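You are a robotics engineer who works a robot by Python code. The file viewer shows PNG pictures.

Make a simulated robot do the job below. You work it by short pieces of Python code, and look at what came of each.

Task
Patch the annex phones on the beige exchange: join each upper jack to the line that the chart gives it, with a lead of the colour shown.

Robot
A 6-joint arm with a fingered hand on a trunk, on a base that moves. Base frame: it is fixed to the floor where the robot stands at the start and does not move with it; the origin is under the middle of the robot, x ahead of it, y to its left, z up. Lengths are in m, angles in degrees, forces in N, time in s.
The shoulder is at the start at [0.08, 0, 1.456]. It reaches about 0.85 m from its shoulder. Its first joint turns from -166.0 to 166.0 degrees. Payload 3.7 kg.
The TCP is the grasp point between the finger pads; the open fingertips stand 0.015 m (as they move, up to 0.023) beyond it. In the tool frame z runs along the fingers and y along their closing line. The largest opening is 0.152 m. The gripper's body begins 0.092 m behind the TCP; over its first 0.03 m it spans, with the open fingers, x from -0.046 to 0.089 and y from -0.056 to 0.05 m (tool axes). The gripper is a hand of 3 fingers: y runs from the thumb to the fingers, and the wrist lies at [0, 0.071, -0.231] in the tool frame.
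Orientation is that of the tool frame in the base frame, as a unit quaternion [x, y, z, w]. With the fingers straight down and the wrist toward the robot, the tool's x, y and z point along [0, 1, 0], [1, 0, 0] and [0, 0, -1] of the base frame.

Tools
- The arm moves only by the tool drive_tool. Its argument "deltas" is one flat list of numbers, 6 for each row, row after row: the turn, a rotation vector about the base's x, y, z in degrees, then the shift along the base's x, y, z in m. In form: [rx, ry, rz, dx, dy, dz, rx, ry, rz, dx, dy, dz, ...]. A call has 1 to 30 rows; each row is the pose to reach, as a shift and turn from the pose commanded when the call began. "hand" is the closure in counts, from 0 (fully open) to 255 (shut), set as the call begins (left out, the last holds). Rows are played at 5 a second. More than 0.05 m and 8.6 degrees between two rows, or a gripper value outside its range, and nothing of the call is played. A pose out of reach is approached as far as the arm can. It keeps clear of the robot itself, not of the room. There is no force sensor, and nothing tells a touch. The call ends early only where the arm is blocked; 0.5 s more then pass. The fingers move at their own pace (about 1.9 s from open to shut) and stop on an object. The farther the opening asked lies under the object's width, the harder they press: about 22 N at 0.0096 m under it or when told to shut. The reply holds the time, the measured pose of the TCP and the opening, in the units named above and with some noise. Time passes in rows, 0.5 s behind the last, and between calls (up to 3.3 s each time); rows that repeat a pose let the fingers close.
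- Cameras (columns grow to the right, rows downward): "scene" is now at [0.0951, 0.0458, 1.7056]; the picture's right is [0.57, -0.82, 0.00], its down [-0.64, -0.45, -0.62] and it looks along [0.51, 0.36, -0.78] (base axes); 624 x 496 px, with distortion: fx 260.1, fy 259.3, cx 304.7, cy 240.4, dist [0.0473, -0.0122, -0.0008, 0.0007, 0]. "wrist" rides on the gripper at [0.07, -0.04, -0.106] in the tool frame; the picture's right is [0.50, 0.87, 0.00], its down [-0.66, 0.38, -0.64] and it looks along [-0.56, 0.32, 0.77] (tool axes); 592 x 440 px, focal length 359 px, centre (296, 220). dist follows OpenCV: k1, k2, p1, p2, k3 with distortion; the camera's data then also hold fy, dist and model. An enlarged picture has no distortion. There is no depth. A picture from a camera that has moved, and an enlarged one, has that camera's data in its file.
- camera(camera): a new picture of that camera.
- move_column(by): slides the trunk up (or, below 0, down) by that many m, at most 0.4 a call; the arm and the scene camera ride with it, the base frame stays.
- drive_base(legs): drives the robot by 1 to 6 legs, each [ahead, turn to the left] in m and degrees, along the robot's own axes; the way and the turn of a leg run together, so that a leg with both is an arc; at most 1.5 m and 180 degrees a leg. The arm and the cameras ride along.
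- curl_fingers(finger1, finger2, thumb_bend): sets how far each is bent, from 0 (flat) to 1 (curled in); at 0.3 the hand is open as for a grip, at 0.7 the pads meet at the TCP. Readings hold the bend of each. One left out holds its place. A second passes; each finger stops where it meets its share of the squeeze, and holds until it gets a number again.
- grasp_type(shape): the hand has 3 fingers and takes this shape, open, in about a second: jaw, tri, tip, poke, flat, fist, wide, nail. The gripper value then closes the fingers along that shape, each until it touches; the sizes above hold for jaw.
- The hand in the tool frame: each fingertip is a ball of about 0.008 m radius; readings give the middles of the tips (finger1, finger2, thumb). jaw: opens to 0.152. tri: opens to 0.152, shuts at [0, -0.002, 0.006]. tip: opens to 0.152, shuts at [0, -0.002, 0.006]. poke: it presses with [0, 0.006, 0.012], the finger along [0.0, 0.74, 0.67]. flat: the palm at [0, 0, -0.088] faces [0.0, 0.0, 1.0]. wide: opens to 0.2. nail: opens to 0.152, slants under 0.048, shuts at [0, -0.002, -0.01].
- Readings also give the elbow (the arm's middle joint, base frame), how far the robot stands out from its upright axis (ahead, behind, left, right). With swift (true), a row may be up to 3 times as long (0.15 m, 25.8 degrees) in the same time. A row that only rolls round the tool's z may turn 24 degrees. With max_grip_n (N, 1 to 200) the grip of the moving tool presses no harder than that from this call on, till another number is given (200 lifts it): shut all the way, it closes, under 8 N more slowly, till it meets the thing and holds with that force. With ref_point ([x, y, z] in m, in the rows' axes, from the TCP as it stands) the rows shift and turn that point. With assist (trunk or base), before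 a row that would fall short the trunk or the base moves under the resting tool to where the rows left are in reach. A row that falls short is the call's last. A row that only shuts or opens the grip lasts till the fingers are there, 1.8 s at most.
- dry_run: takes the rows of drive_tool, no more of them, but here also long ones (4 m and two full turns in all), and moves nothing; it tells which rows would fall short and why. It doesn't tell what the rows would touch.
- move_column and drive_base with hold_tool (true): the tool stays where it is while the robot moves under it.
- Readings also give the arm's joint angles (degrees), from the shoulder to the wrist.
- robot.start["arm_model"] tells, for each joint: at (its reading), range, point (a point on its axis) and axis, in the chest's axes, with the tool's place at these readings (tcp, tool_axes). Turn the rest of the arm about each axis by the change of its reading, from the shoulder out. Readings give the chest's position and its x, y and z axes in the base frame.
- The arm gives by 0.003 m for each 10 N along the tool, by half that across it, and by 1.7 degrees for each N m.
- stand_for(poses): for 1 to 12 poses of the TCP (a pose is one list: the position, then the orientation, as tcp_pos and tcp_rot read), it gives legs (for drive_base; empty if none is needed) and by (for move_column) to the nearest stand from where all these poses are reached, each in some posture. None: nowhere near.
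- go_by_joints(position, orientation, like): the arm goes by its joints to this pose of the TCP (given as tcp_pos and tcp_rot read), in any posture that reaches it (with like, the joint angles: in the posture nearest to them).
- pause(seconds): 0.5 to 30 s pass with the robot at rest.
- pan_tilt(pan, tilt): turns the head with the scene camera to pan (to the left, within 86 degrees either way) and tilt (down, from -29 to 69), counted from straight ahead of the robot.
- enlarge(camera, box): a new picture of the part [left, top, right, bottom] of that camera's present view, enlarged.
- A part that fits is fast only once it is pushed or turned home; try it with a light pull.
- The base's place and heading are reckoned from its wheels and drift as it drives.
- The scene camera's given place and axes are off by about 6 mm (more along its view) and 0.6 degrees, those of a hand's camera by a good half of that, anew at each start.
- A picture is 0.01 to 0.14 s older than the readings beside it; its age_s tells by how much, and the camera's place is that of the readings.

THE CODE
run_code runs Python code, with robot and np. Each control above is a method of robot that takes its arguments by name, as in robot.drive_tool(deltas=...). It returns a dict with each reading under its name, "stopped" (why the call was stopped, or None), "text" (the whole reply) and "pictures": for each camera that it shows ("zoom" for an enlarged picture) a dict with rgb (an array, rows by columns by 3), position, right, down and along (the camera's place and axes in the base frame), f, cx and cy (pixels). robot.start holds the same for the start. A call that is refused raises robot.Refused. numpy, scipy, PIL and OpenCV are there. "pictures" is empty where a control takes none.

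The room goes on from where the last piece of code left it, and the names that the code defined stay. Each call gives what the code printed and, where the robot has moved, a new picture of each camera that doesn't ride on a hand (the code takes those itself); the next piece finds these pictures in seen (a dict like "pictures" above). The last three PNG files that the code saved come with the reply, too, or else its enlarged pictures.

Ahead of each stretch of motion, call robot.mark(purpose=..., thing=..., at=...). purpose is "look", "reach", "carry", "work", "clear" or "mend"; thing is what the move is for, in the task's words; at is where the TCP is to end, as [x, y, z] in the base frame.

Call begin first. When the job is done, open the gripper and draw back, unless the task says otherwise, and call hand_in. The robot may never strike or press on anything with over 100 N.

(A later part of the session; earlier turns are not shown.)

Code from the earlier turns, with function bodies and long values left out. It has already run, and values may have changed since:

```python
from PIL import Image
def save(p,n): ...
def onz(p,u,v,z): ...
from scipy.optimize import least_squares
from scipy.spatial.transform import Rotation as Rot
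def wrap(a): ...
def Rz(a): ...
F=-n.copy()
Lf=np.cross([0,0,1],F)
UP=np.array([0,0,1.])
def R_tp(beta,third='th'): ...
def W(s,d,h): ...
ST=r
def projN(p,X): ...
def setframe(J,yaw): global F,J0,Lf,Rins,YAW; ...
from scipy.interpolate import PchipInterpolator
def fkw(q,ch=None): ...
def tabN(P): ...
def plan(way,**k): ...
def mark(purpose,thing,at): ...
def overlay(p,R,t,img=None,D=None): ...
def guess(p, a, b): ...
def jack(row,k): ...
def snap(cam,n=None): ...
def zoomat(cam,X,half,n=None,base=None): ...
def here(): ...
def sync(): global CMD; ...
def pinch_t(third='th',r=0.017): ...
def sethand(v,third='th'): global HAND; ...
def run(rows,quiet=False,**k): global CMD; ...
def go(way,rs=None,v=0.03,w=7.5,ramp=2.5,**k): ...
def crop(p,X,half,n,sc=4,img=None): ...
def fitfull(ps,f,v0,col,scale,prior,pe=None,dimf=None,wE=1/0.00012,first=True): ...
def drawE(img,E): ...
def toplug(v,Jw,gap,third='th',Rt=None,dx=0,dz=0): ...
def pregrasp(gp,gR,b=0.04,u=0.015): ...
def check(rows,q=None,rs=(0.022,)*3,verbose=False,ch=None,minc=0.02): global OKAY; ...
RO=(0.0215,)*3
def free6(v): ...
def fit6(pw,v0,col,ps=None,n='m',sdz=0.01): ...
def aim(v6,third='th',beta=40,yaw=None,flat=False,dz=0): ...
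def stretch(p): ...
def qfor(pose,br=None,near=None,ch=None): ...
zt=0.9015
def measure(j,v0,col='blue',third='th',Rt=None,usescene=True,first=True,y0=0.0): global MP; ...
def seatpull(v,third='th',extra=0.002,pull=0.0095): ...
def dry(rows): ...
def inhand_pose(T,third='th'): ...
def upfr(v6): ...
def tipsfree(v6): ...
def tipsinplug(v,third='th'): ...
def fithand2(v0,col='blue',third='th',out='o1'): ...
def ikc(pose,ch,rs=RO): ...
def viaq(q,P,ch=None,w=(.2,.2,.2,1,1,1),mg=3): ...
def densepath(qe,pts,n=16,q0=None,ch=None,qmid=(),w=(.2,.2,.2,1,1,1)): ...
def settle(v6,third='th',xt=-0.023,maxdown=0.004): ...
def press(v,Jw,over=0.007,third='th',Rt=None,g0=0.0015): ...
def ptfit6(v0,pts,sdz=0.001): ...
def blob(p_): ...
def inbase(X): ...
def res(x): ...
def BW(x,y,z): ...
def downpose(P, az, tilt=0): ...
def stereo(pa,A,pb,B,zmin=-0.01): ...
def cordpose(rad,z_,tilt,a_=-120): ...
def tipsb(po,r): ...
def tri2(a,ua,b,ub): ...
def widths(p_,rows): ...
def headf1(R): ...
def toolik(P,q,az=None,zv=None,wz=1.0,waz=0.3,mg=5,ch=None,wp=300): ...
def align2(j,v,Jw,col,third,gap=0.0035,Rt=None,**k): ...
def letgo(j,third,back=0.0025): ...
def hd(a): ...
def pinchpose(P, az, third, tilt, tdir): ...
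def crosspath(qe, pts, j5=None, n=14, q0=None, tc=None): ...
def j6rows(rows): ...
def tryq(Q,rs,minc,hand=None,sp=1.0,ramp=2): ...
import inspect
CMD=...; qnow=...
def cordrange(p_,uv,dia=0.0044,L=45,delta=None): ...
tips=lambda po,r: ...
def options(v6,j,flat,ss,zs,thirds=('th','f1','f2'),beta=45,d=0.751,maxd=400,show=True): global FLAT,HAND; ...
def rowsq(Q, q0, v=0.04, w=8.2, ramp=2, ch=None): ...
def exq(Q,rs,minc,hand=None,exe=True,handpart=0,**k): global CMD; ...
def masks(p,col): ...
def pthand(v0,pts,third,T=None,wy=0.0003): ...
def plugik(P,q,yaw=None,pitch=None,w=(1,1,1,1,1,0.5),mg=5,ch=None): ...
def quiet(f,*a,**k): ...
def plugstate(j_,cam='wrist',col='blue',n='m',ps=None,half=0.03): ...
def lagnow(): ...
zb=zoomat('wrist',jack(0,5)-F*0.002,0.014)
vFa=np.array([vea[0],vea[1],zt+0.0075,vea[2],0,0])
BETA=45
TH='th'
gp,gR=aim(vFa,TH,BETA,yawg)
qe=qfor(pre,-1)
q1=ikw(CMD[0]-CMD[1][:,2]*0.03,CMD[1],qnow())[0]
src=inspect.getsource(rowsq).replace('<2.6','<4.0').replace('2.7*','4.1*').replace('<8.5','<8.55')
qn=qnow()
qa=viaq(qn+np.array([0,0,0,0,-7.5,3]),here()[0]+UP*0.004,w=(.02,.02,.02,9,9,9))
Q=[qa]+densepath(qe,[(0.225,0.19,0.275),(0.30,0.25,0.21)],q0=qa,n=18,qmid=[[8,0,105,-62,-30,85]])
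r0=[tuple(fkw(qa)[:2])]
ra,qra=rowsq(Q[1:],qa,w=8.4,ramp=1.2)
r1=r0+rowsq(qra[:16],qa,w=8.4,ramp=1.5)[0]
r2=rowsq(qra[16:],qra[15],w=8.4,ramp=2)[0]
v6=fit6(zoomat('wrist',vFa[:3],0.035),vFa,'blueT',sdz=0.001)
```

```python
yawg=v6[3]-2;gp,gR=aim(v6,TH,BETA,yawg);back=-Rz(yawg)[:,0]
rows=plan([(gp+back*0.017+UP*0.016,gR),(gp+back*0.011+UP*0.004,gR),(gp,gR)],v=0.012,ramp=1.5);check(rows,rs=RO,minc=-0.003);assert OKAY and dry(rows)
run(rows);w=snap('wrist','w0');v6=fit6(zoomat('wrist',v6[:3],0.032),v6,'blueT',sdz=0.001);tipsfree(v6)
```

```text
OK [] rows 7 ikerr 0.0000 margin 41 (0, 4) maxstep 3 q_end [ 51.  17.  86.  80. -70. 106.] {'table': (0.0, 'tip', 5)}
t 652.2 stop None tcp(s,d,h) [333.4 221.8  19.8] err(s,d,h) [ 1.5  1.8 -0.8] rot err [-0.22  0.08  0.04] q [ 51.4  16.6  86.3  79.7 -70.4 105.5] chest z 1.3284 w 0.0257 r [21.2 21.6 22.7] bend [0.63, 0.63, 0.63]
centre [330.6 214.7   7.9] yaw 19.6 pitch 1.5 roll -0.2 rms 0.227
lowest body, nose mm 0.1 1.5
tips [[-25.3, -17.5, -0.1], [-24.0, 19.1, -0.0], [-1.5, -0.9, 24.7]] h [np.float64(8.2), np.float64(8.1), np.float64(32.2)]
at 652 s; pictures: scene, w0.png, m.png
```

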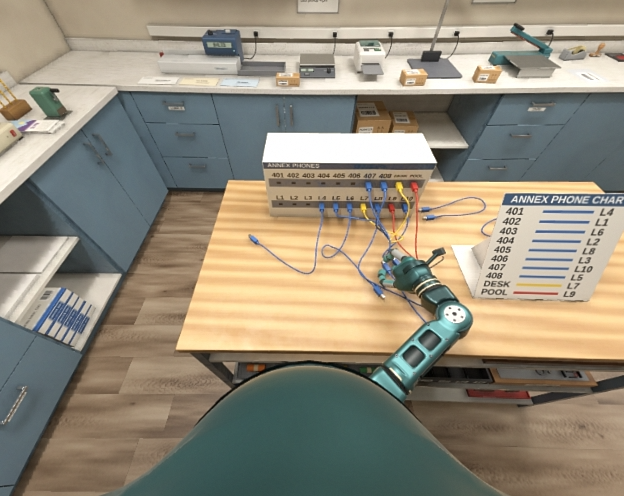

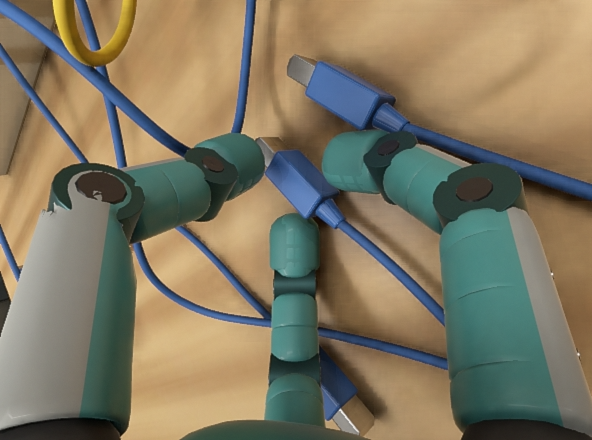

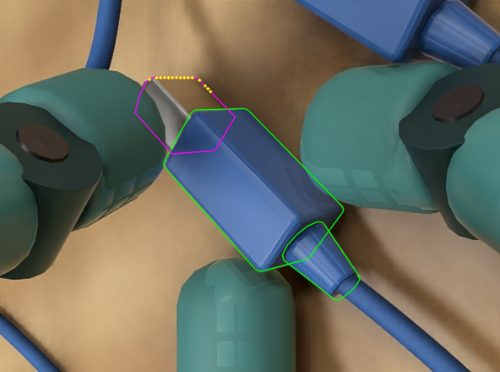

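```python
def rowsq(Q,q0,v=0.04,w=8.2,ramp=2,ch=None,gap=4.15):
    qs=np.array([q0]+list(Q));po=[fkw(q,ch)[:2] for q in qs]
    dist=lambda a,b:max(np.linalg.norm(a[0]-b[0])/v,np.degrees(Rot.from_matrix(a[1]@b[1].T).magnitude())/w)
    t=np.r_[0,np.cumsum([max(dist(a,b),1e-3) for a,b in zip(po,po[1:])])];f=PchipInterpolator(t,qs)
    N=300;qd=f(np.linspace(0,t[-1],N));z=np.where(qd[:-1,4]*qd[1:,4]<0)[0];segs=[(0,N-1)]
    if len(z):
        assert len(z)==1;a=z[0];b=z[0]+1
        while abs(qd[a,4])<gap and a>0: a-=1
        while abs(qd[b,4])<gap and b<N-1: b+=1
        P=[fkw(q,ch)[0] for q in qd];m=(qd[a]+qd[b])/2;L=max(3*(b-a),25)
        for e,sg in ((a,-1),(b,1)):
            d=m-qd[e];d[4]=np.sign(qd[e,4])*gap-qd[e,4];dP=((P[a]+P[b])/2-P[e])*0.6;Le=min(L,e if sg<0 else N-1-e)
            for i in range(Le):
                k=e+sg*i;s=1-i/Le;qd[k]=viaq(qd[k]+d*s,P[k]+dP*s,ch,w=(.02,.02,.02,9,9,9))
        segs=[(0,a),(b,N-1)]
    for slow in (1,0.96,0.92,0.88,0.8,0.7):
        qr=[]
        for si,(a,b) in enumerate(segs):
            if si: qr.append(qd[a])
            if a==b: continue
            q_=qd[a:b+1];pd=[fkw(q,ch)[:2] for q in q_]
            c=np.r_[0,np.cumsum([max(dist(x,y),np.abs(u-u2).max()/22) for x,y,u,u2 in zip(pd,pd[1:],q_,q_[1:])])]/slow
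            ri,ro=si==0,si==len(segs)-1;n=max(1,int(np.ceil(c[-1]+ramp*(ri+ro)/2)));k=np.arange(n)+0.5
            sp=np.minimum(1,np.minimum(k if ri else 99,n-k if ro else 99)/ramp)*np.ones(n);u=np.cumsum(sp)/sp.sum()*c[-1]
            qr+=[np.array([np.interp(x,c,q_[:,i]) for i in range(6)]) for x in u]
        qr=np.array(qr);rows=[tuple(fkw(q,ch)[:2]) for q in qr];al=[po[0]]+rows
        if all(np.linalg.norm(a[0]-b[0])<0.049 and np.degrees(Rot.from_matrix(a[1]@b[1].T).magnitude())<8.56 for a,b in zip(al,al[1:])): return rows,qr
    raise RuntimeError('rows %s'%[round(np.degrees(Rot.from_matrix(a[1]@b[1].T).magnitude()),1) for a,b in zip(al,al[1:])])
v=v6.copy();v[2]-=0.001;v[4]=0;v[5]=0
settle(v,TH,xt=-0.023,maxdown=0.003);w=snap('wrist','w0')
vh=fithand2(np.array([0,0,0.002,-1,0,0]),'blueT',TH);sethand(vh,TH)
RS=tuple(float(np.hypot(*x[:2])) for x in ST['fingertips']);j=(0,3)
print([ikc(toplug(vh,jack(*j),g,TH),None) for g in (0.012,-0.021)])
pre=toplug(vh,jack(*j),0.01,TH);qe=qfor(pre,1)
Q=crosspath(qe,[(0.34,0.26,0.085),(0.335,0.275,0.19),(0.23,0.2,0.2),(0.115,0.11,0.14)],n=20);qr=exq(Q,RS,0.005,exe=False,v=0.035)
for q in qr: print(q.round(0),tabN(fkw(q)[0]).round(3))
```

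```text
settle [ 1.6 -0.8 -2.1]
tips [[-20.7, -15.4, 1.3], [-20.5, 14.1, 1.5], [-1.8, -2.4, 20.1]] h [np.float64(8.2), np.float64(8.4), np.float64(27.0)]
t 655.0 stop None tcp(s,d,h) [335.3 219.   18.7] err(s,d,h) [3.2 0.8 0.2] rot err [-0.08 -0.18  0.09] q [ 51.2  16.9  85.3  80.  -70.  104.7] chest z 1.3284 w 0.0188 r [13.8 13.8  4.2] bend [0.69, 0.68, 0.67]
[[0.0118, 0.0071, 0.0037], [-0.0115, 0.0076, 0.0034], [0.0004, -0.0042, -0.0008]]
in hand [-9.1 -8.  14.3] [12.1  9.  -7.9] rms 0.56
tips in plug frame [[-15.6, -3.7, -10.8], [-12.5, 19.2, -7.9], [-12.6, 5.6, 2.7]]
[[[-6, 21, 55, -11, 24, 107]], [[-6, 30, 40, -10, 31, 105]]]
BAD ['table'] rows 22 ikerr 0.0000 margin 12 (7, 2) maxstep 10 q_end [ -6.  21.  55. -11.  25. 107.] {'table': (-0.017, 'wrist', 21), 'exch': (0.021, 'tip', 21), 'plugs': (0.017, 'tip', 20)}
parts [22]
[ 51.  16.  88.  78. -69. 106.] [0.333 0.221 0.021]
[ 50.  12.  97.  72. -66. 109.] [0.335 0.229 0.029]
[ 48.   8. 106.  64. -61. 113.] [0.338 0.241 0.044]
[ 46.   4. 115.  55. -56. 117.] [0.34  0.252 0.062]
[ 42.   1. 122.  46. -51. 121.] [0.34  0.26  0.086]
[ 39.  -2. 128.  38. -45. 124.] [0.339 0.266 0.118]
[ 36.  -3. 132.  32. -40. 126.] [0.337 0.271 0.152]
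[ 33.  -4. 135.  25. -34. 127.] [0.336 0.275 0.182]
[ 26.  -6. 133.  18. -26. 125.] [0.317 0.262 0.193]
[ 20.  -6. 131.  16. -22. 123.] [0.289 0.242 0.194]
[ 15.  -5. 128.  14. -19. 121.] [0.262 0.222 0.194]
[ 11.  -4. 125.  13. -15. 118.] [0.235 0.202 0.194]
[  6.  -3. 121.  13. -11. 114.] [0.207 0.182 0.191]
[  2.  -1. 116.  13.  -7. 110.] [0.18  0.163 0.183]
[ -1.   1. 110.  13.  -4. 106.] [0.154 0.145 0.171]
[ -4.   3. 103.  13.   4. 106.] [0.134 0.129 0.156]
[ -6.   6.  95.  13.   8. 101.] [0.121 0.11  0.139]
[-7. 10. 86. 13. 12. 98.] [0.111 0.091 0.12 ]
[-8. 13. 76.  9. 16. 96.] [0.103 0.072 0.099]
[ -8.  17.  66.  -0.  21. 101.] [0.095 0.054 0.078]
[ -7.  20.  57.  -8.  24. 105.] [0.093 0.041 0.061]
[ -6.  21.  55. -11.  25. 107.] [0.093 0.037 0.055]
at 655 s; pictures: scene, w0.png, o1.png
```

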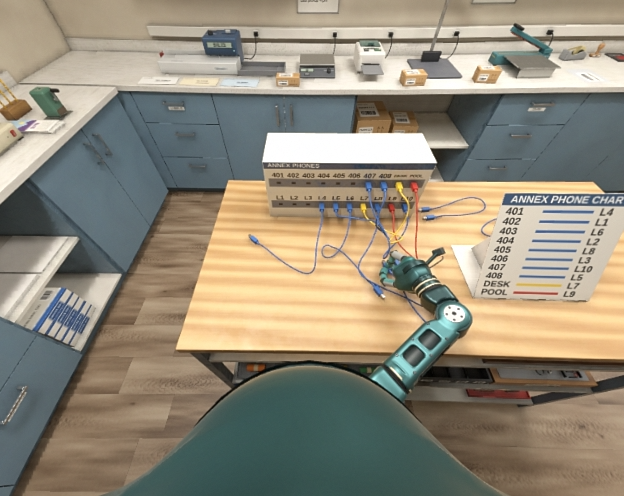

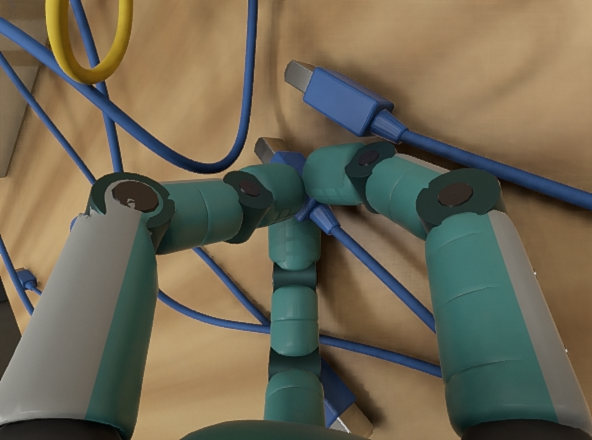

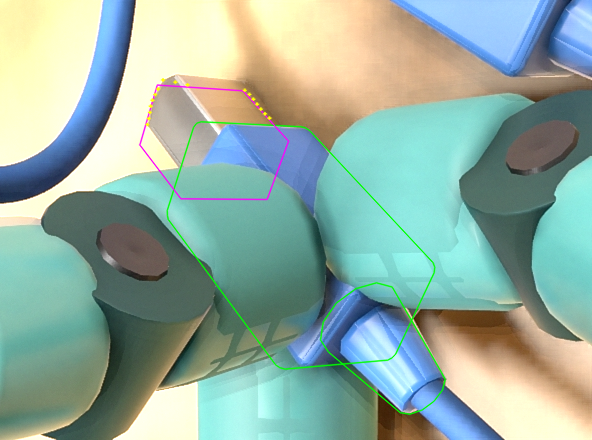

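```python
def fithand3(third,starts=None,cols=('blue','blueT')):
    T=here();f=inhand_pose(T,third);y0=ymid0(third)
    starts=starts or [np.array([0,y0,0.002,0,0,0]),np.array([-0.001,y0,0.003,2,2,0])]
    R_,t_=f(starts[0]);pw=zoomat('wrist',t_-R_[:,0]*0.010,0.026);best=None
    for col in cols:
        for v0 in starts:
            for first in (True,False):
                try: v,e,Es=fitfull([pw],f,v0,col,[1e-3]*3+[2]*3,lambda v:np.array([(v[1]-y0)/0.0002,v[4]/2.5,v[5]/3])*2,first=first)
                except Exception as ex: continue
                sc=e+abs(v[1]-y0)*60-0.002*len(Es[0][0] if isinstance(Es[0],tuple) else Es[0])
                if best is None or sc<best[0]: best=(sc,v,e,Es)
    _,v,e,Es=best
    Image.fromarray(drawE(overlay(stretch(pw) if np.median(pw['rgb'])<90 else pw,*f(v)),Es[0])).save('o1.png');print('in hand',(v[:3]*1000).round(1),v[3:].round(1),'rms %.2f'%e);tipsinplug(v,third);return v
def ymid0(third):
    R0n=R_tp(40,third);idx=[i for i,k in enumerate(('f1','f2','th')) if k!=third]
    return float(np.mean([(R0n.T@(np.array(ST['fingertips'][i])-pinch_t(third)))[1] for i in idx]))
vh=fithand3(TH);sethand(vh,TH)
print([ikc(toplug(vh,jack(*j),g,TH),None) for g in (0.012,-0.021)])
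pre=toplug(vh,jack(*j),0.01,TH);qe=qfor(pre,1)
Q=crosspath(qe,[(0.34,0.26,0.085),(0.335,0.275,0.19),(0.23,0.2,0.2),(0.11,0.11,0.14)],n=20);qr=exq(Q,RS,0.005,exe=False,v=0.035)
for q in qr: print(q.round(0),tabN(fkw(q)[0]).round(3))
```

```text
in hand [-0.1 -0.1  4.2] [2.  0.3 0.1] rms 0.22
tips in plug frame [[-22.4, -11.7, 1.1], [-22.8, 11.6, 0.9], [-18.9, -0.3, 12.8]]
[[[-13, 21, 64, -117, -12, -153], [-13, 21, 64, 63, 12, 27]], [[-12, 28, 52, -136, -15, -133], [-12, 28, 52, 44, 15, 47]]]
OK [] rows 22 ikerr 0.0000 margin 17 (7, 2) maxstep 9 q_end [-13.  21.  63.  62.  12.  28.] {'table': (0.003, 'tip', 0), 'exch': (0.028, 'fing', 21), 'plugs': (0.03, 'tip', 20)}
parts [22]
[ 51.  15.  88.  80. -69. 104.] [0.333 0.221 0.021]
[ 51.  11.  95.  78. -66. 102.] [0.335 0.23  0.03 ]
[ 51.   7. 103.  77. -62.  99.] [0.338 0.242 0.046]
[ 50.   2. 110.  75. -57.  96.] [0.34  0.253 0.066]
[ 49.  -1. 116.  73. -52.  92.] [0.34  0.261 0.09 ]
[ 47.  -4. 122.  72. -48.  88.] [0.339 0.267 0.122]
[ 45.  -5. 127.  70. -44.  85.] [0.337 0.272 0.157]
[ 42.  -7. 130.  69. -38.  80.] [0.336 0.275 0.188]
[ 35.  -8. 129.  67. -31.  73.] [0.312 0.259 0.197]
[ 28.  -7. 128.  66. -27.  70.] [0.284 0.239 0.198]
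[ 22.  -6. 126.  66. -24.  66.] [0.256 0.219 0.2  ]
[ 16.  -5. 123.  65. -20.  62.] [0.228 0.198 0.199]
[ 11.  -3. 119.  65. -17.  58.] [0.2   0.178 0.192]
[  6.  -1. 114.  65. -14.  54.] [0.173 0.159 0.18 ]
[  1.   1. 109.  65. -11.  50.] [0.148 0.14  0.166]
[ -2.   3. 103.  65.  -8.  45.] [0.124 0.121 0.149]
[-6.  7. 95. 65. -4. 40.] [0.104 0.1   0.129]
[-10.  10.  88.  65.   4.  40.] [0.096 0.085 0.114]
[-11.  14.  80.  65.   7.  35.] [0.089 0.07  0.097]
[-12.  18.  72.  64.  10.  31.] [0.085 0.056 0.077]
[-13.  20.  66.  63.  12.  29.] [0.083 0.047 0.066]
[-13.  21.  63.  62.  12.  28.] [0.083 0.044 0.062]
at 655 s; pictures: o1.png
```

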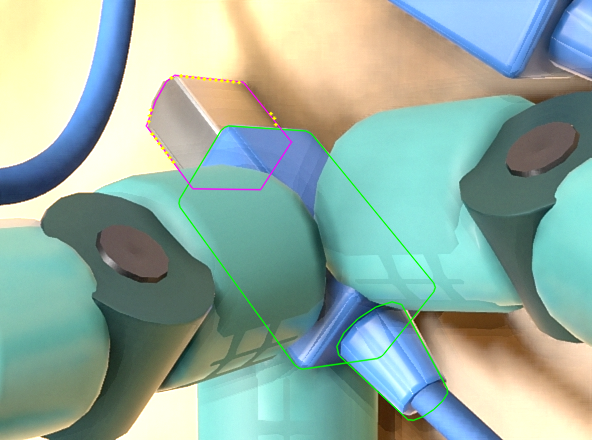

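```python
mark('carry','blue lead to line L3',pre[0])
exq(Q,RS,0.002,v=0.035)
USEEXC=False
vh,Jw,T=measure(j,vh,'blue',TH,first=False);tipsinplug(vh,TH)
za=zoomat('wrist',jack(0,5)-F*0.008+Lf*0.02,0.04);save(stretch(za),'za.png')
```

```text
OK [] rows 22 ikerr 0.0000 margin 17 (7, 2) maxstep 9 q_end [-13.  21.  63.  62.  12.  28.] {'table': (0.003, 'tip', 0), 'exch': (0.028, 'fing', 21), 'plugs': (0.03, 'tip', 20)}
parts [22]
t 659.9 stop None tcp(s,d,h) [84.7 44.9 60.9] err(s,d,h) [ 2.   0.8 -1.2] rot err [-0.11 -0.25  0.09] q [-12.5  21.   63.2  59.5  12.2  30.9] chest z 1.3284 w 0.0187 r [11.9 14.5  6.3] bend [0.69, 0.69, 0.67]
sync [ 0.3 -0.9 -0.7] [-0.   -0.19  0.08]
grid [((0, 2), 0.5, [-2.1, 2.3]), ((0, 3), 0.5, [-2.2, 2.3])] offset(right,nearer,up) [-1.8 -0.3  2.1]
inhand [-0.  -0.3  4.1] [ 4.2  0.7 -1.3] rms 0.31 nE [31, 27]
tip-jack (right,gap,up) [ 3.6  9.3 -2.8] rot(F,up,left) [-1.3 -2.2  0.2]
tips in plug frame [[-22.1, -10.2, 2.1], [-22.9, 12.8, 1.8], [-17.0, -0.0, 13.7]]
at 660 s; pictures: scene, m.png, za.png
```

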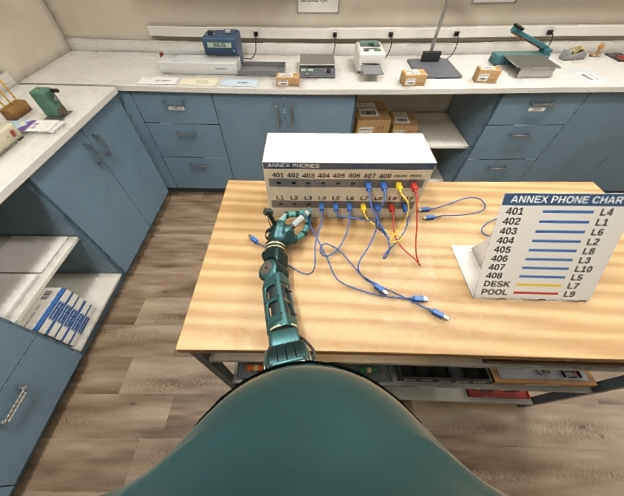

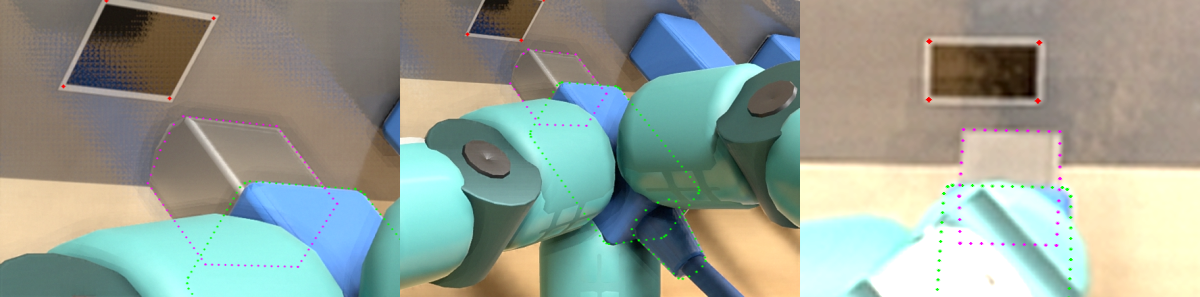

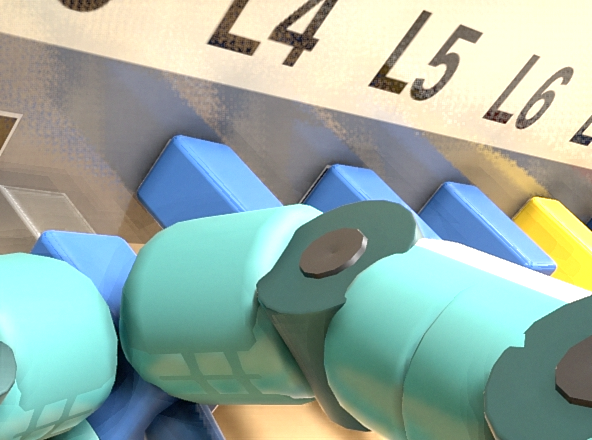

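```python
zL5=zoomat('wrist',jack(0,5)-F*0.003,0.016);save(stretch(zL5),'za.png')
vh,Jw,T=align2(j,vh,Jw,'blue',TH)
```

```text
OK [] rows 3 ikerr 0.0000 margin 43 (0, 4) maxstep 4 q_end [-12.  21.  64.  53.  10.  39.] {'table': (0.008, 'fing', 0), 'exch': (0.022, 'tip', 2), 'plugs': (0.03, 'tip', 0)}
sync [ 1.5  1.6 -0.5] [ 0.07  0.25 -0.33]
grid [((0, 2), 0.45, [0.4, 0.9]), ((0, 3), 0.28, [1.0, 1.0])] offset(right,nearer,up) [-0.2  1.3  1.8]
inhand [ 0.1 -0.1  3.8] [ 3.6  0.2 -0.4] rms 0.28 nE [23, 14]
tip-jack (right,gap,up) [ 0.1  3.5 -0.2] rot(F,up,left) [ 1.   0.3 -0.2]
tips in plug frame [[-22.1, -10.3, 2.6], [-23.1, 12.7, 1.9], [-16.3, 0.4, 14.7]]
at 661 s; pictures: scene, za.png, m.png
```

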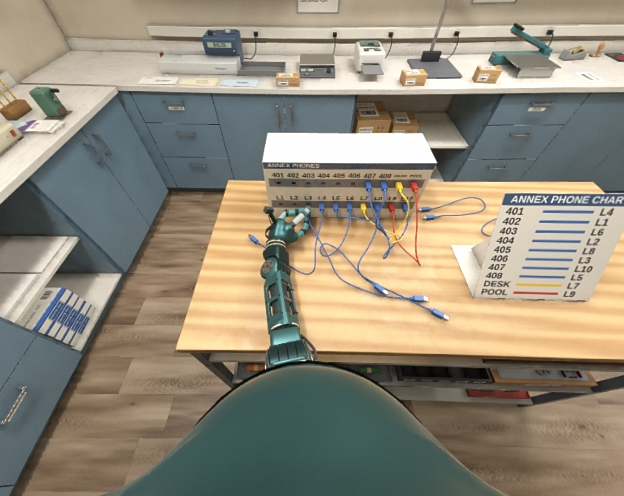

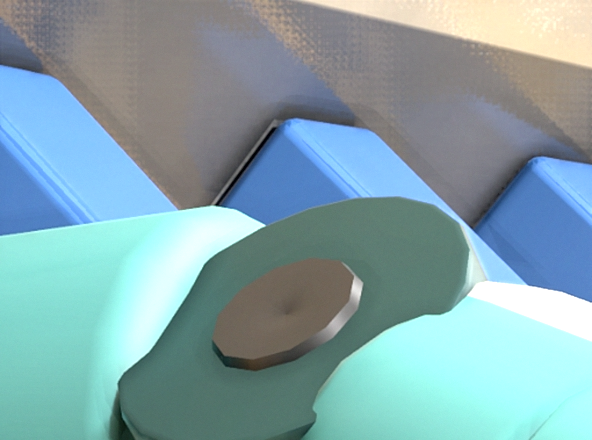

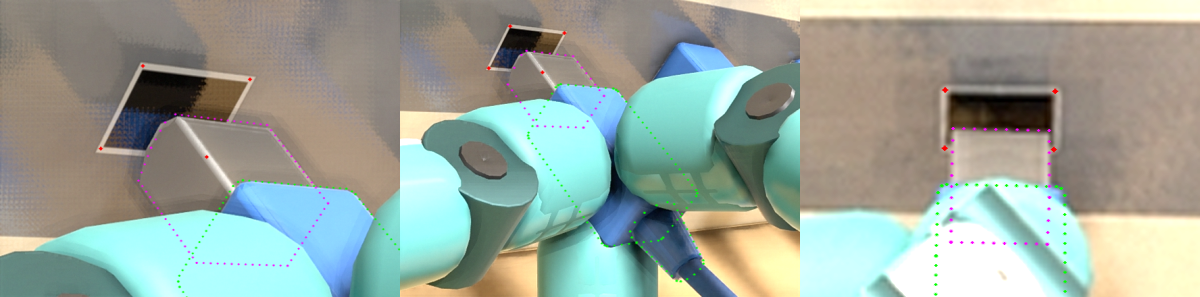

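```python
press(vh,Jw,0.0072,TH)
```

```text
OK [] rows 8 ikerr 0.0000 margin 43 (7, 4) maxstep 3 q_end [-11.  26.  55.  42.  12.  49.] {'table': (0.011, 'fing', 0), 'exch': (-0.001, 'tip', 7), 'plugs': (0.03, 'tip', 0)}
t 663.1 stop None tcp(s,d,h) [80.6 20.7 63.9] err(s,d,h) [-1.5  5.2 -0.1] rot err [-0.02 -0.38 -0.07] q [-11.3  25.9  55.7  41.5  11.6  49.3] chest z 1.3275 w 0.0195 r [12.  14.5  7.1] bend [0.7, 0.69, 0.67]
body front (if unslipped) depth -1.5 lag [-1.1  4.5 -0.7] tips [[0.0106, 0.0056, 0.002], [-0.0126, 0.0071, 0.0031], [0.0005, -0.0071, 0.0025]]
at 663 s; pictures: scene, m.png
```

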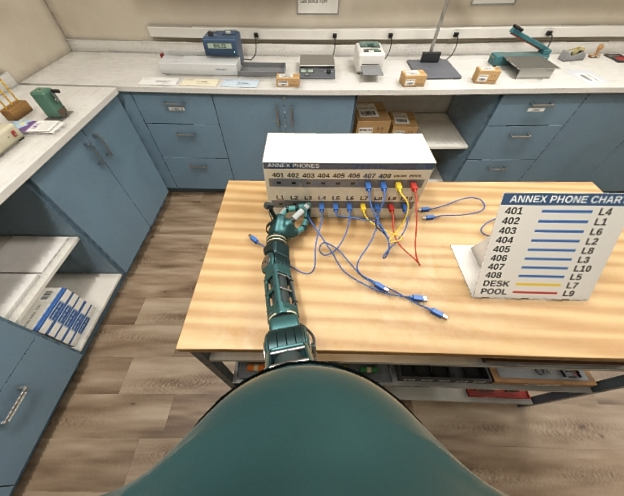

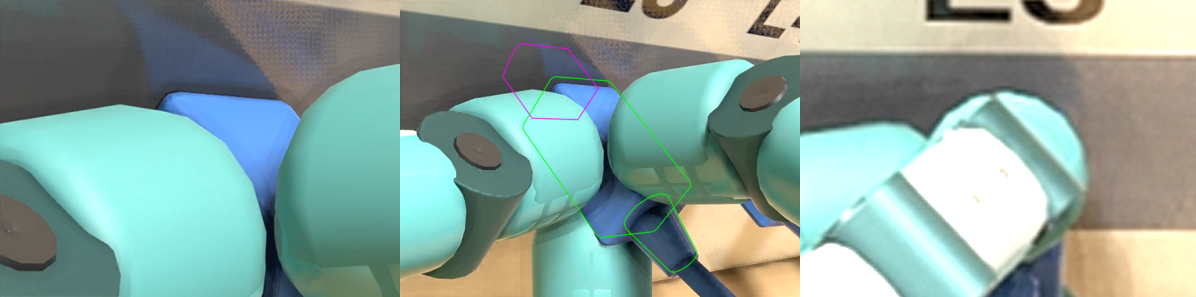

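```python
seatpull(vh,TH,extra=0,pull=0.0082)
pf_=zoomat('scene',W(0.36,0.31,0.006),0.1,'z1')
```

```text
lags [-1.1  4.5 -0.7] [-1.1  4.5 -0.7] [-1.2 -3.5  0.8] [[0.0108, 0.0059, 0.003], [-0.0126, 0.0071, 0.0031], [0.0002, -0.0071, 0.0012]]
at 664 s; pictures: scene, m.png, z1.png
```

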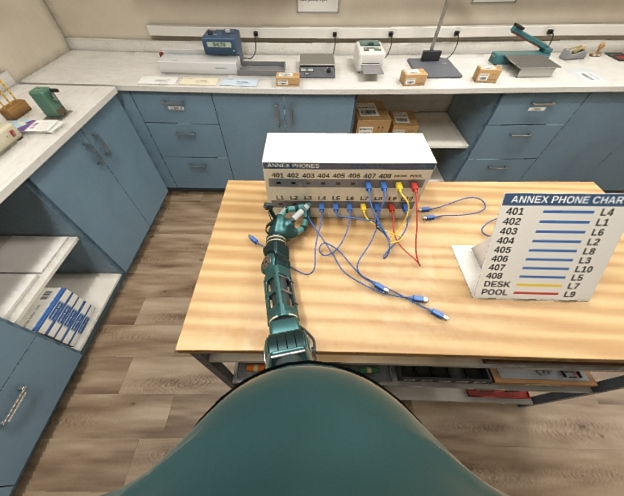

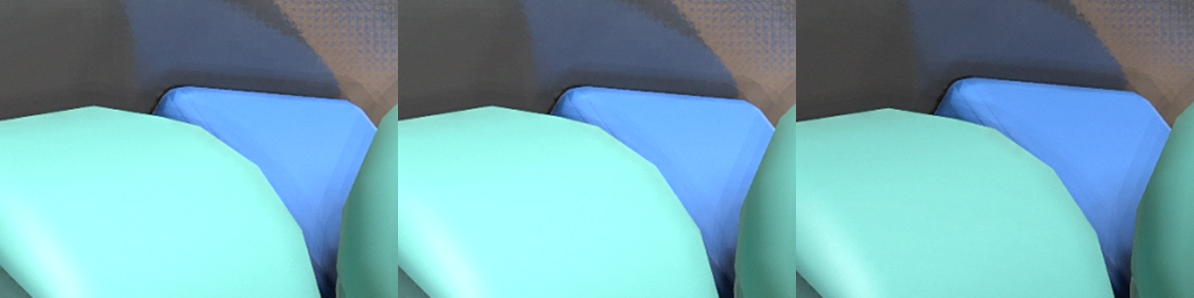

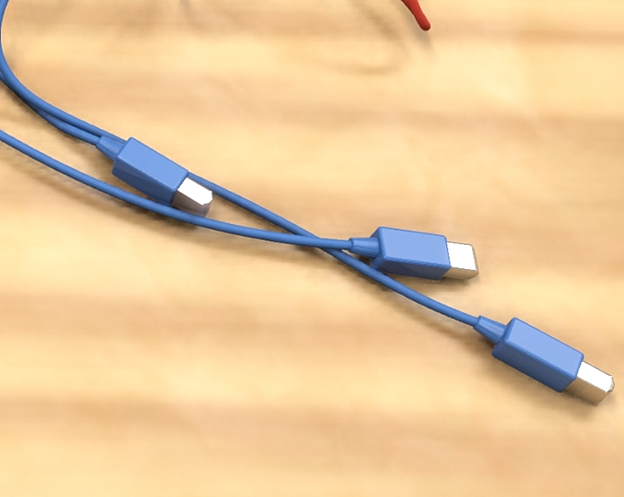

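```python
letgo(j,TH)
go([(CMD[0]-CMD[1][:,2]*0.03+UP*0.008,CMD[1])],rs=(0.02,0.02,0.0125),v=0.015,ramp=1.5);sync()
w=snap('wrist','w0');zb=zoomat('wrist',jack(0,3)-F*0.014,0.028);save(stretch(zb),'zb.png');za=zoomat('wrist',jack(0,5)-F*0.008,0.04);save(stretch(za),'za.png')
```

```text
t 666.0 stop None tcp(s,d,h) [79.8 20.8 65.8] err(s,d,h) [-2.3 -0.4  1.8] rot err [ 0.   -0.3   0.26] q [-11.4  25.1  57.8  45.1  10.7  45.6] chest z 1.3287 w 0.0167 r [21.3 21.4 13.8] bend [0.64, 0.64, 0.66]
BAD ['plugs'] rows 4 ikerr 0.0000 margin 44 (3, 4) maxstep 11 q_end [-14.  20.  67.  75.  11.  16.] {'table': (0.009, 'fing', 0), 'exch': (0.003, 'tip', 0), 'plugs': (-0.004, 'tip', 1)}
Traceback (most recent call last):
  File "code375", line 3, in <module>
    go([(CMD[0]-CMD[1][:,2]*0.03+UP*0.008,CMD[1])],rs=(0.02,0.02,0.0125),v=0.015,ramp=1.5);sync()
    ~~^^^^^^^^^^^^^^^^^^^^^^^^^^^^^^^^^^^^^^^^^^^^^^^^^^^^^^^^^^^^^^^^^^^^^^^^^^^^^^^^^^^^
  File "code40", line 31, in go
    assert OKAY
           ^^^^
AssertionError
at 666 s; pictures: scene
```

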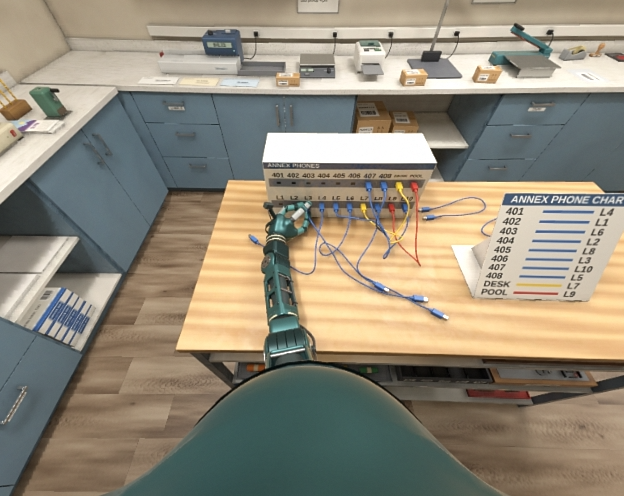

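```python
go([(CMD[0]-CMD[1][:,2]*0.03-UP*0.001,CMD[1])],rs=(0.021,0.021,0.0135),v=0.015,ramp=1.5);sync()
w=snap('wrist','w0');zb=zoomat('wrist',jack(0,3)-F*0.014,0.028);save(stretch(zb),'zb.png');za=zoomat('wrist',jack(0,5)-F*0.008,0.04);save(stretch(za),'za.png')
```

```text
OK [] rows 4 ikerr 0.0000 margin 43 (3, 4) maxstep 8 q_end [-14.  21.  64.  65.  12.  26.] {'table': (0.007, 'fing', 0), 'exch': (0.003, 'tip', 0), 'plugs': (0.001, 'tip', 0)}
t 667.3 stop None tcp(s,d,h) [62.6 45.4 63. ] err(s,d,h) [-1.7  0.1 -0.1] rot err [-0.08 -0.29  0.34] q [-14.4  20.8  64.4  64.   11.8  26.7] chest z 1.3287 w 0.0146 r [20.  20.4 13.9] bend [0.64, 0.64, 0.67]
sync [-1.1 -0.4  0.7] [-0.15 -0.17  0.23]
at 667 s; pictures: scene, w0.png, zb.png, za.png
```

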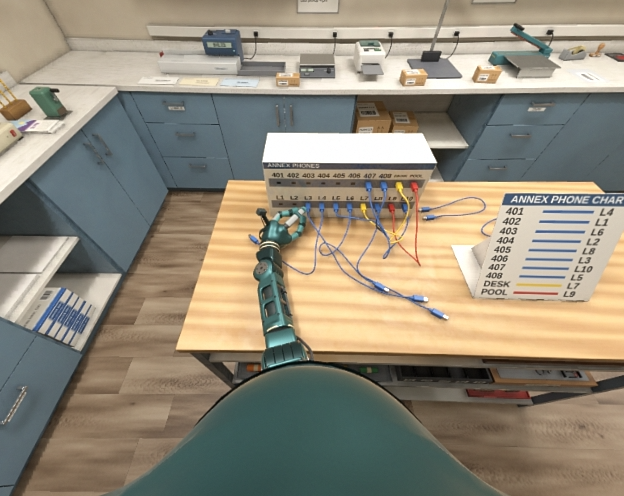

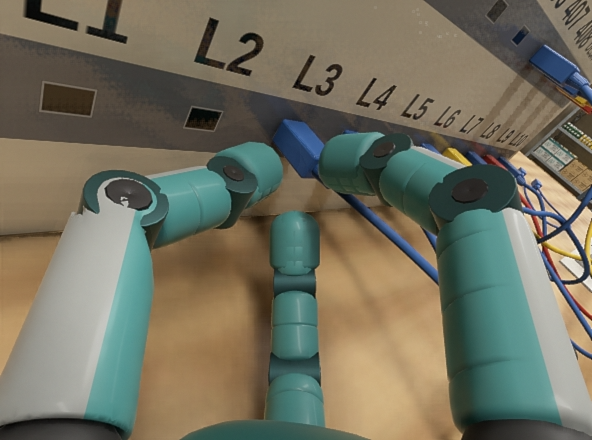

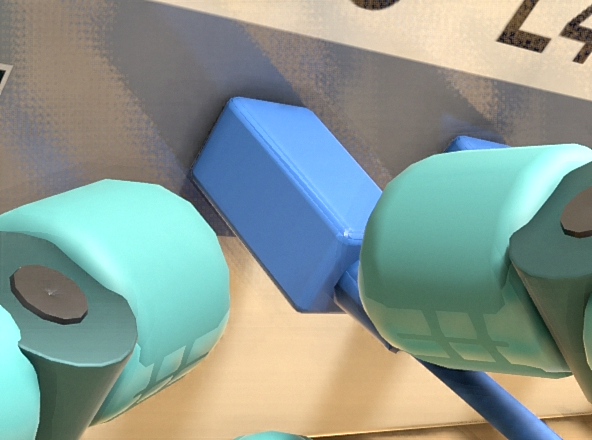

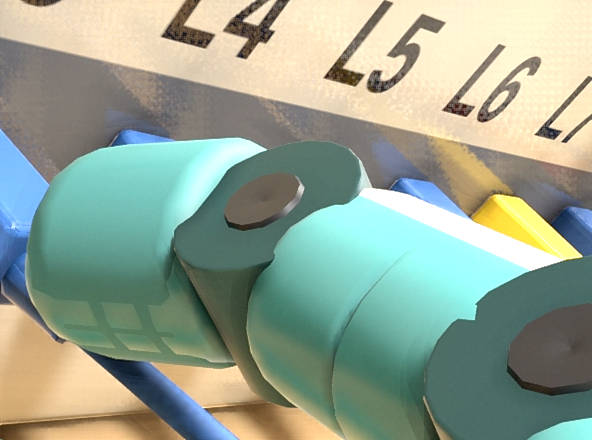

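```python
zs=zoomat('scene',jack(0,4)-F*0.014,0.03);zc=crop(zs,jack(0,3)-F*0.016,50,'zc',5);zd=crop(zs,jack(0,5)-F*0.016,50,'zd',5);ze=crop(zs,jack(0,4)-F*0.016,50,'ze',5)
a=0.00625;b=0.0075
def ptfit6b(v0,pts,sdz=0.002):
    v0=np.array(v0,float)
    def res(v):
        R_,t_=free6(v);o=[]
        for p_,X,uv in pts: o+=list((projN(p_,t_+R_@np.array(X))-uv)/(p_['f']/((t_-p_['position'])@p_['along']))*1000/0.2)
        return np.r_[o,(v[:3]-v0[:3])/sdz]
    s=least_squares(res,v0,x_scale=[1e-3]*3+[2]*3);v=s.x;print('centre',(tabN(v[:3])*1000).round(1),'yaw %.1f pitch %.1f roll %.1f'%(wrap(v[3]-YAW),v[4],v[5]),(s.fun[:-3]*0.2).round(1));return v
v0=np.r_[jack(0,3)-F*0.01365,YAW,0,-90]
v=ptfit6b(v0,[(zb,(0,-a,b),(231,96)),(zb,(0,-a,-b),(310,107)),(zb,(0,a,b),(190,175)),(zb,(-0.0273,-a,b),(346,237)),(zb,(-0.0273,a,b),(299,313))])
```

```text
centre [95.  11.5 62.7] yaw 0.5 pitch 0.8 roll -92.2 [-0.1  0.1  0.2 -0.1 -0.1 -0.   0.2 -0.1 -0.1  0.1]
at 667 s; pictures: zc.png, zd.png, ze.png
```

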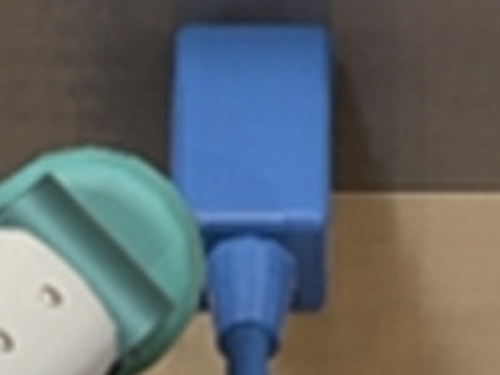

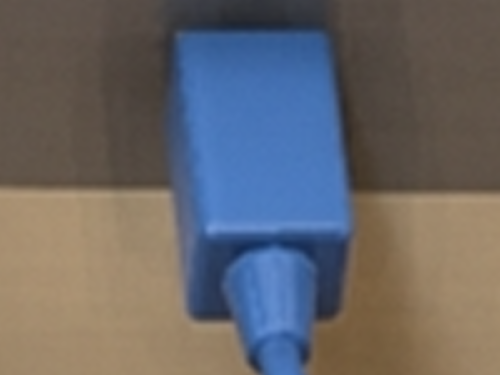

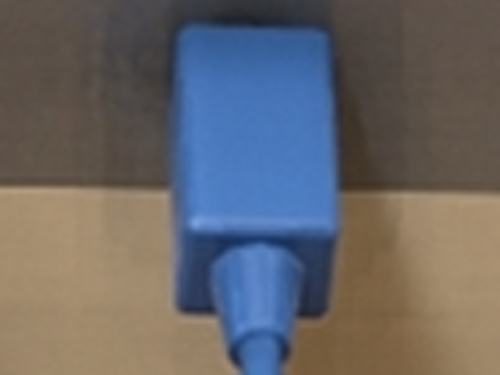

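```python
REFL5=(zd,ze,zc)
pf_=zoomat('scene',W(0.375,0.32,0.006),0.06,'z1')
print([projN(pf_,W(0.385,0.32,0.006)).round()])
```

```text
[array([337., 249.])]
at 667 s; pictures: z1.png
```

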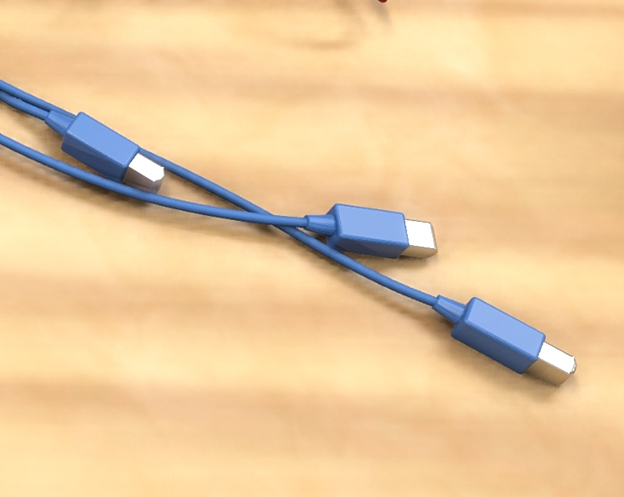

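```python
v0=guess(pf_,(308,222),(434,240));v0=np.array([v0[0],v0[1],zt+0.0065,v0[2],0,-90])
zb=crop(pf_,v0[:3],90,None,3.3);save(zb,'zb.png');vFb=fit6(zb,v0,'blue',sdz=0.001)
R_,t_=upfr(vFb)
for uv in [(200,180),(260,213),(300,236),(330,252),(370,273),(420,297)]:
    X=onz(pf_,*uv,zt+0.003);print(uv,(Rz(vFb[3]).T@(X-t_)*1000).round(1))
vv=vFb.copy();vv[4]=0;vv[5]=-90
for dy in (0,-15): v=vv.copy();v[3]+=dy;print(dy);o=options(v,(1,6),True,(0.087,),(1.3287,),beta=43,maxd=500)
print(qnow())
```

```text
centre [399.9 310.    1.7] yaw -94.1 pitch 7.4 roll -82.5 rms 0.301
lowest body, nose mm -6.9 -6.1
(200, 180) [-76.2  15.9   3.1]
(260, 213) [-54.4   3.3   3.1]
(300, 236) [-40.1  -5.4   3.1]
(330, 252) [-29.5 -11.3   3.1]
(370, 273) [-15.5 -18.8   3.1]
(420, 297) [  1.8 -27.2   3.1]
0
th 0.087 1.3287 [  13   15   86  -85  -81 -102] [ 20  27  96  34 -37 152] dsum 373 417
th 0.087 1.3287 [  13   15   86  -85  -81 -102] [  20   27   96 -146   37  -28] dsum 13 254
f1 0.087 1.3287 [ 27  12 109  -6 -80 112] [  23   47   77   44 -107   41] dsum -20 147
-15
th 0.087 1.3287 [ 13  26  69 -88 -96 -95] [ 20  27  96  34 -37 152] dsum 368 427
th 0.087 1.3287 [ 13  26  69 -88 -96 -95] [  20   27   96 -146   37  -28] dsum 8 259
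f1 0.087 1.3287 [ 23  17 101 -18 -81 128] [  23   47   77   44 -107   41] dsum -25 175
[-14.4  20.8  64.4  64.   11.8  26.7]
at 667 s; pictures: zb.png, m.png
```

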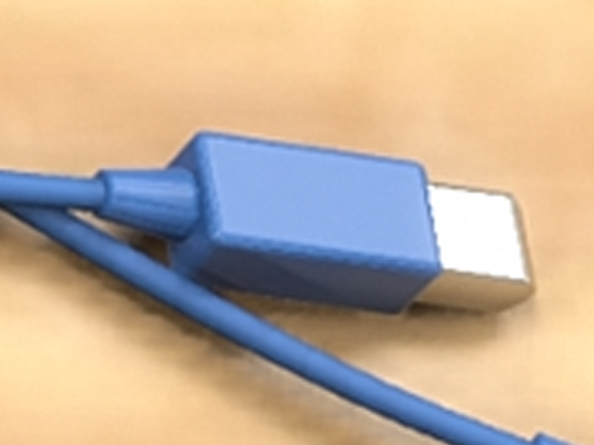

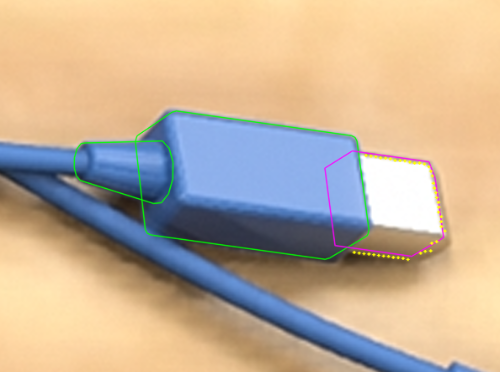

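```python
a=0.00625;b=0.0075
vFb=ptfit6(np.r_[W(0.396,0.312,0.00625),YAW-96,0,-90],[(zb,(0,-a,b),(425,161)),(zb,(0,-a,-b),(441,268)),(zb,(-0.0273,-a,b),(196,131)),(zb,(-0.0273,-a,-b),(212,240)),(zb,(0,a,-b),(403,314)),(zb,(-0.0383,0,0),(103,194))],sdz=0.0003)
FLAT=True;TH='f1';BETA=43
vv=vFb.copy();vv[4]=0;vv[5]=-90
gp,gR=aim(vv,TH,BETA);pre=pregrasp(gp,gR,0.006,0.028);qe=qfor(pre,-1);print(qe)
Q=crosspath(qe,[(0.048,0.075,0.095),(0.14,0.19,0.17),(0.33,0.30,0.13)],n=20)
qr=exq(Q,(0.02,0.02,0.0215),0.005,exe=False)
for q in qr[::2]:
    p_,R_,ps=fkw(q);print(q.round(0),tabN(p_).round(3),'wrist',tabN(ps[4]).round(2),'cam',tabN(p_+R_@np.array([0.08,-0.045,-0.11])).round(2))
```

```text
centre [398.  312.2   6.2] yaw -95.2 pitch 4.1 roll -90.1 [ 0.  -0.6  0.8  0.5  0.  -0.6  0.5  0.2 -0.1  0.4 -1.2  0.1]
[ 25.817   14.1102 113.2664  -7.1289 -87.157  112.7254]
OK [] rows 20 ikerr 0.0000 margin 11 (12, 2) maxstep 14 q_end [ 26.  14. 113.  -7. -87. 113.] {'table': (0.009, 'fing', 0), 'exch': (0.019, 'tip', 0), 'plugs': (0.006, 'tip', 0)}
parts [20]
[-14.  20.  65.  59.  10.  31.] [0.061 0.046 0.066] wrist [-0.01  0.28  0.06] cam [-0.04  0.11  0.15]
[-11.  15.  78.  55.  -4.  38.] [0.052 0.056 0.077] wrist [0.02 0.29 0.08] cam [-0.03  0.13  0.16]
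[ -4.   4. 102.  53. -23.  43.] [0.067 0.111 0.127] wrist [0.06 0.35 0.13] cam [-0.01  0.2   0.21]
[  3.  -4. 118.  48. -32.  49.] [0.112 0.164 0.163] wrist [0.1  0.4  0.16] cam [0.04 0.25 0.24]
[ 13.  -9. 129.  42. -42.  57.] [0.172 0.214 0.168] wrist [0.14 0.45 0.19] cam [0.09 0.29 0.26]
[ 22. -11. 135.  36. -50.  64.] [0.239 0.255 0.158] wrist [0.16 0.48 0.2 ] cam [0.14 0.3  0.25]
[ 31. -10. 136.  29. -58.  72.] [0.306 0.291 0.14 ] wrist [0.19 0.49 0.21] cam [0.21 0.31 0.24]
[ 32.  -2. 133.  16. -70.  87.] [0.355 0.305 0.112] wrist [0.22 0.46 0.23] cam [0.27 0.29 0.22]
[ 29.   6. 125.   4. -79. 101.] [0.38  0.31  0.082] wrist [0.23 0.42 0.24] cam [0.31 0.26 0.2 ]
[ 26.  13. 115.  -6. -86. 111.] [0.387 0.311 0.056] wrist [0.24 0.37 0.24] cam [0.34 0.23 0.17]
at 667 s; pictures: none, as the robot has not moved
```

```python
mark('reach','other plug of the L3 lead, for jack 406',gp)
exq(Q,(0.02,0.02,0.0215),0.005,hand=211)
w=snap('wrist','w0');pw=zoomat('wrist',vFb[:3],0.04,'zb');v6=fit6(pw,vFb,'blue',sdz=0.0005)
```

```text
OK [] rows 20 ikerr 0.0000 margin 11 (12, 2) maxstep 14 q_end [ 26.  14. 113.  -7. -87. 113.] {'table': (0.009, 'fing', 0), 'exch': (0.019, 'tip', 0), 'plugs': (0.006, 'tip', 0)}
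parts [20]
t 671.7 stop None tcp(s,d,h) [388.3 311.2  54.1] err(s,d,h) [ 1.1 -0.   1.4] rot err [-0.03 -0.21 -0.04] q [ 25.8  14.2 113.5  -7.2 -87.3 112.9] chest z 1.3287 w 0.0265 r [22.  21.6 21.7] bend [0.63, 0.63, 0.63]
sync [ 0.2  1.  -0.1] [ 0.03 -0.07 -0.17]
centre [391.  307.7  19.4] yaw -86.0 pitch -3.6 roll -67.6 rms 1.115
lowest body, nose mm 10.4 14.5
at 672 s; pictures: scene, w0.png, zb.png, m.png
```

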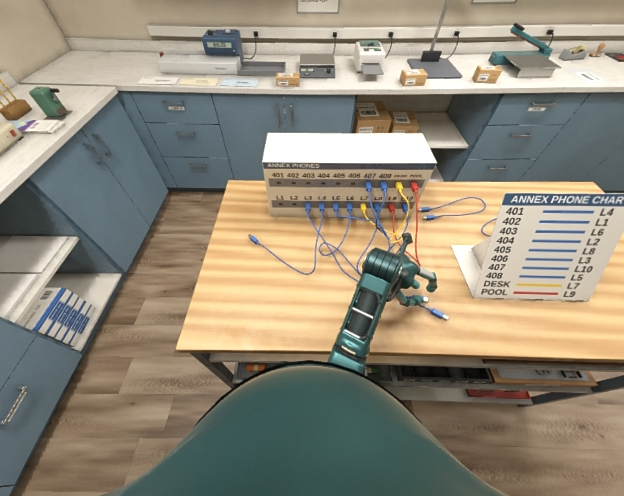

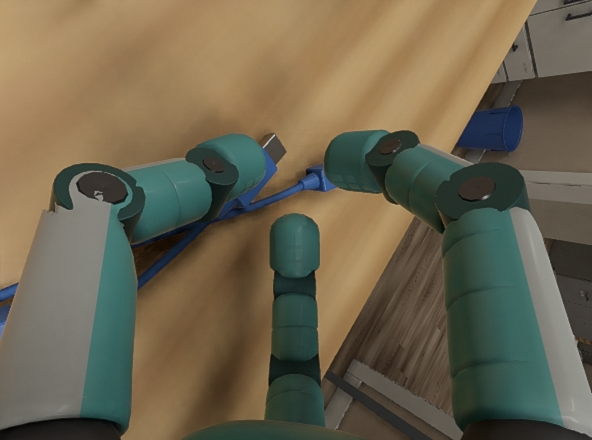

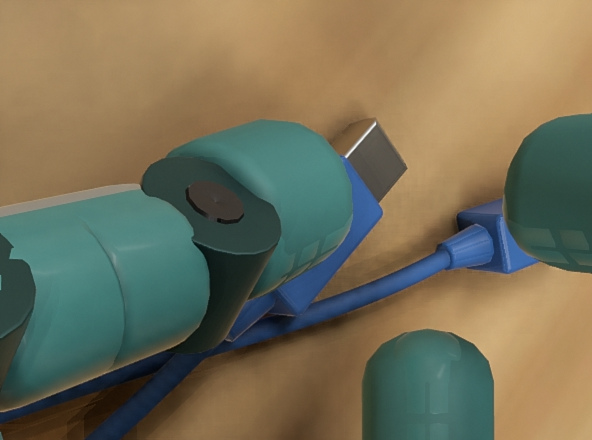

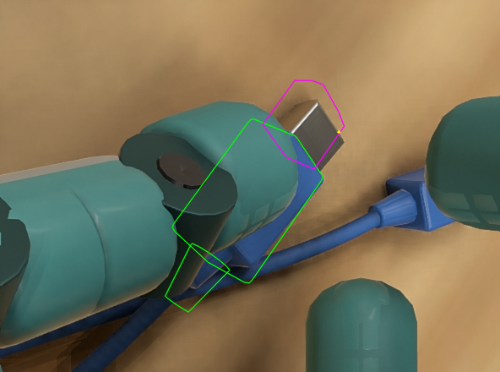

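```python
v6=ptfit6(vFb,[(pw,(0.0113,-0.0039,0.00575),(374,122)),(pw,(0.0113,-0.0039,-0.00575),(406,167)),(pw,(0,-a,-b),(384,211)),(pw,(-0.0273,-a,-b),(297,316)),(zb,(0,-a,-b),(441,268)),(zb,(-0.0273,-a,-b),(212,240)),(zb,(0,-a,b),(425,161)),(zb,(-0.0273,-a,b),(196,131))],sdz=0.0007)
Image.fromarray(overlay(pw,*free6(v6))).save('m.png')
```

```text
centre [396.5 313.5   7.6] yaw -96.7 pitch 4.9 roll -92.3 [ 0.1 -0.9  0.2 -0.2  0.4  0.1  0.1 -0.1  0.1  1.1 -0.3 -0.  -0.6  0.2
 -0.5 -0.6]
at 672 s; pictures: m.png
```

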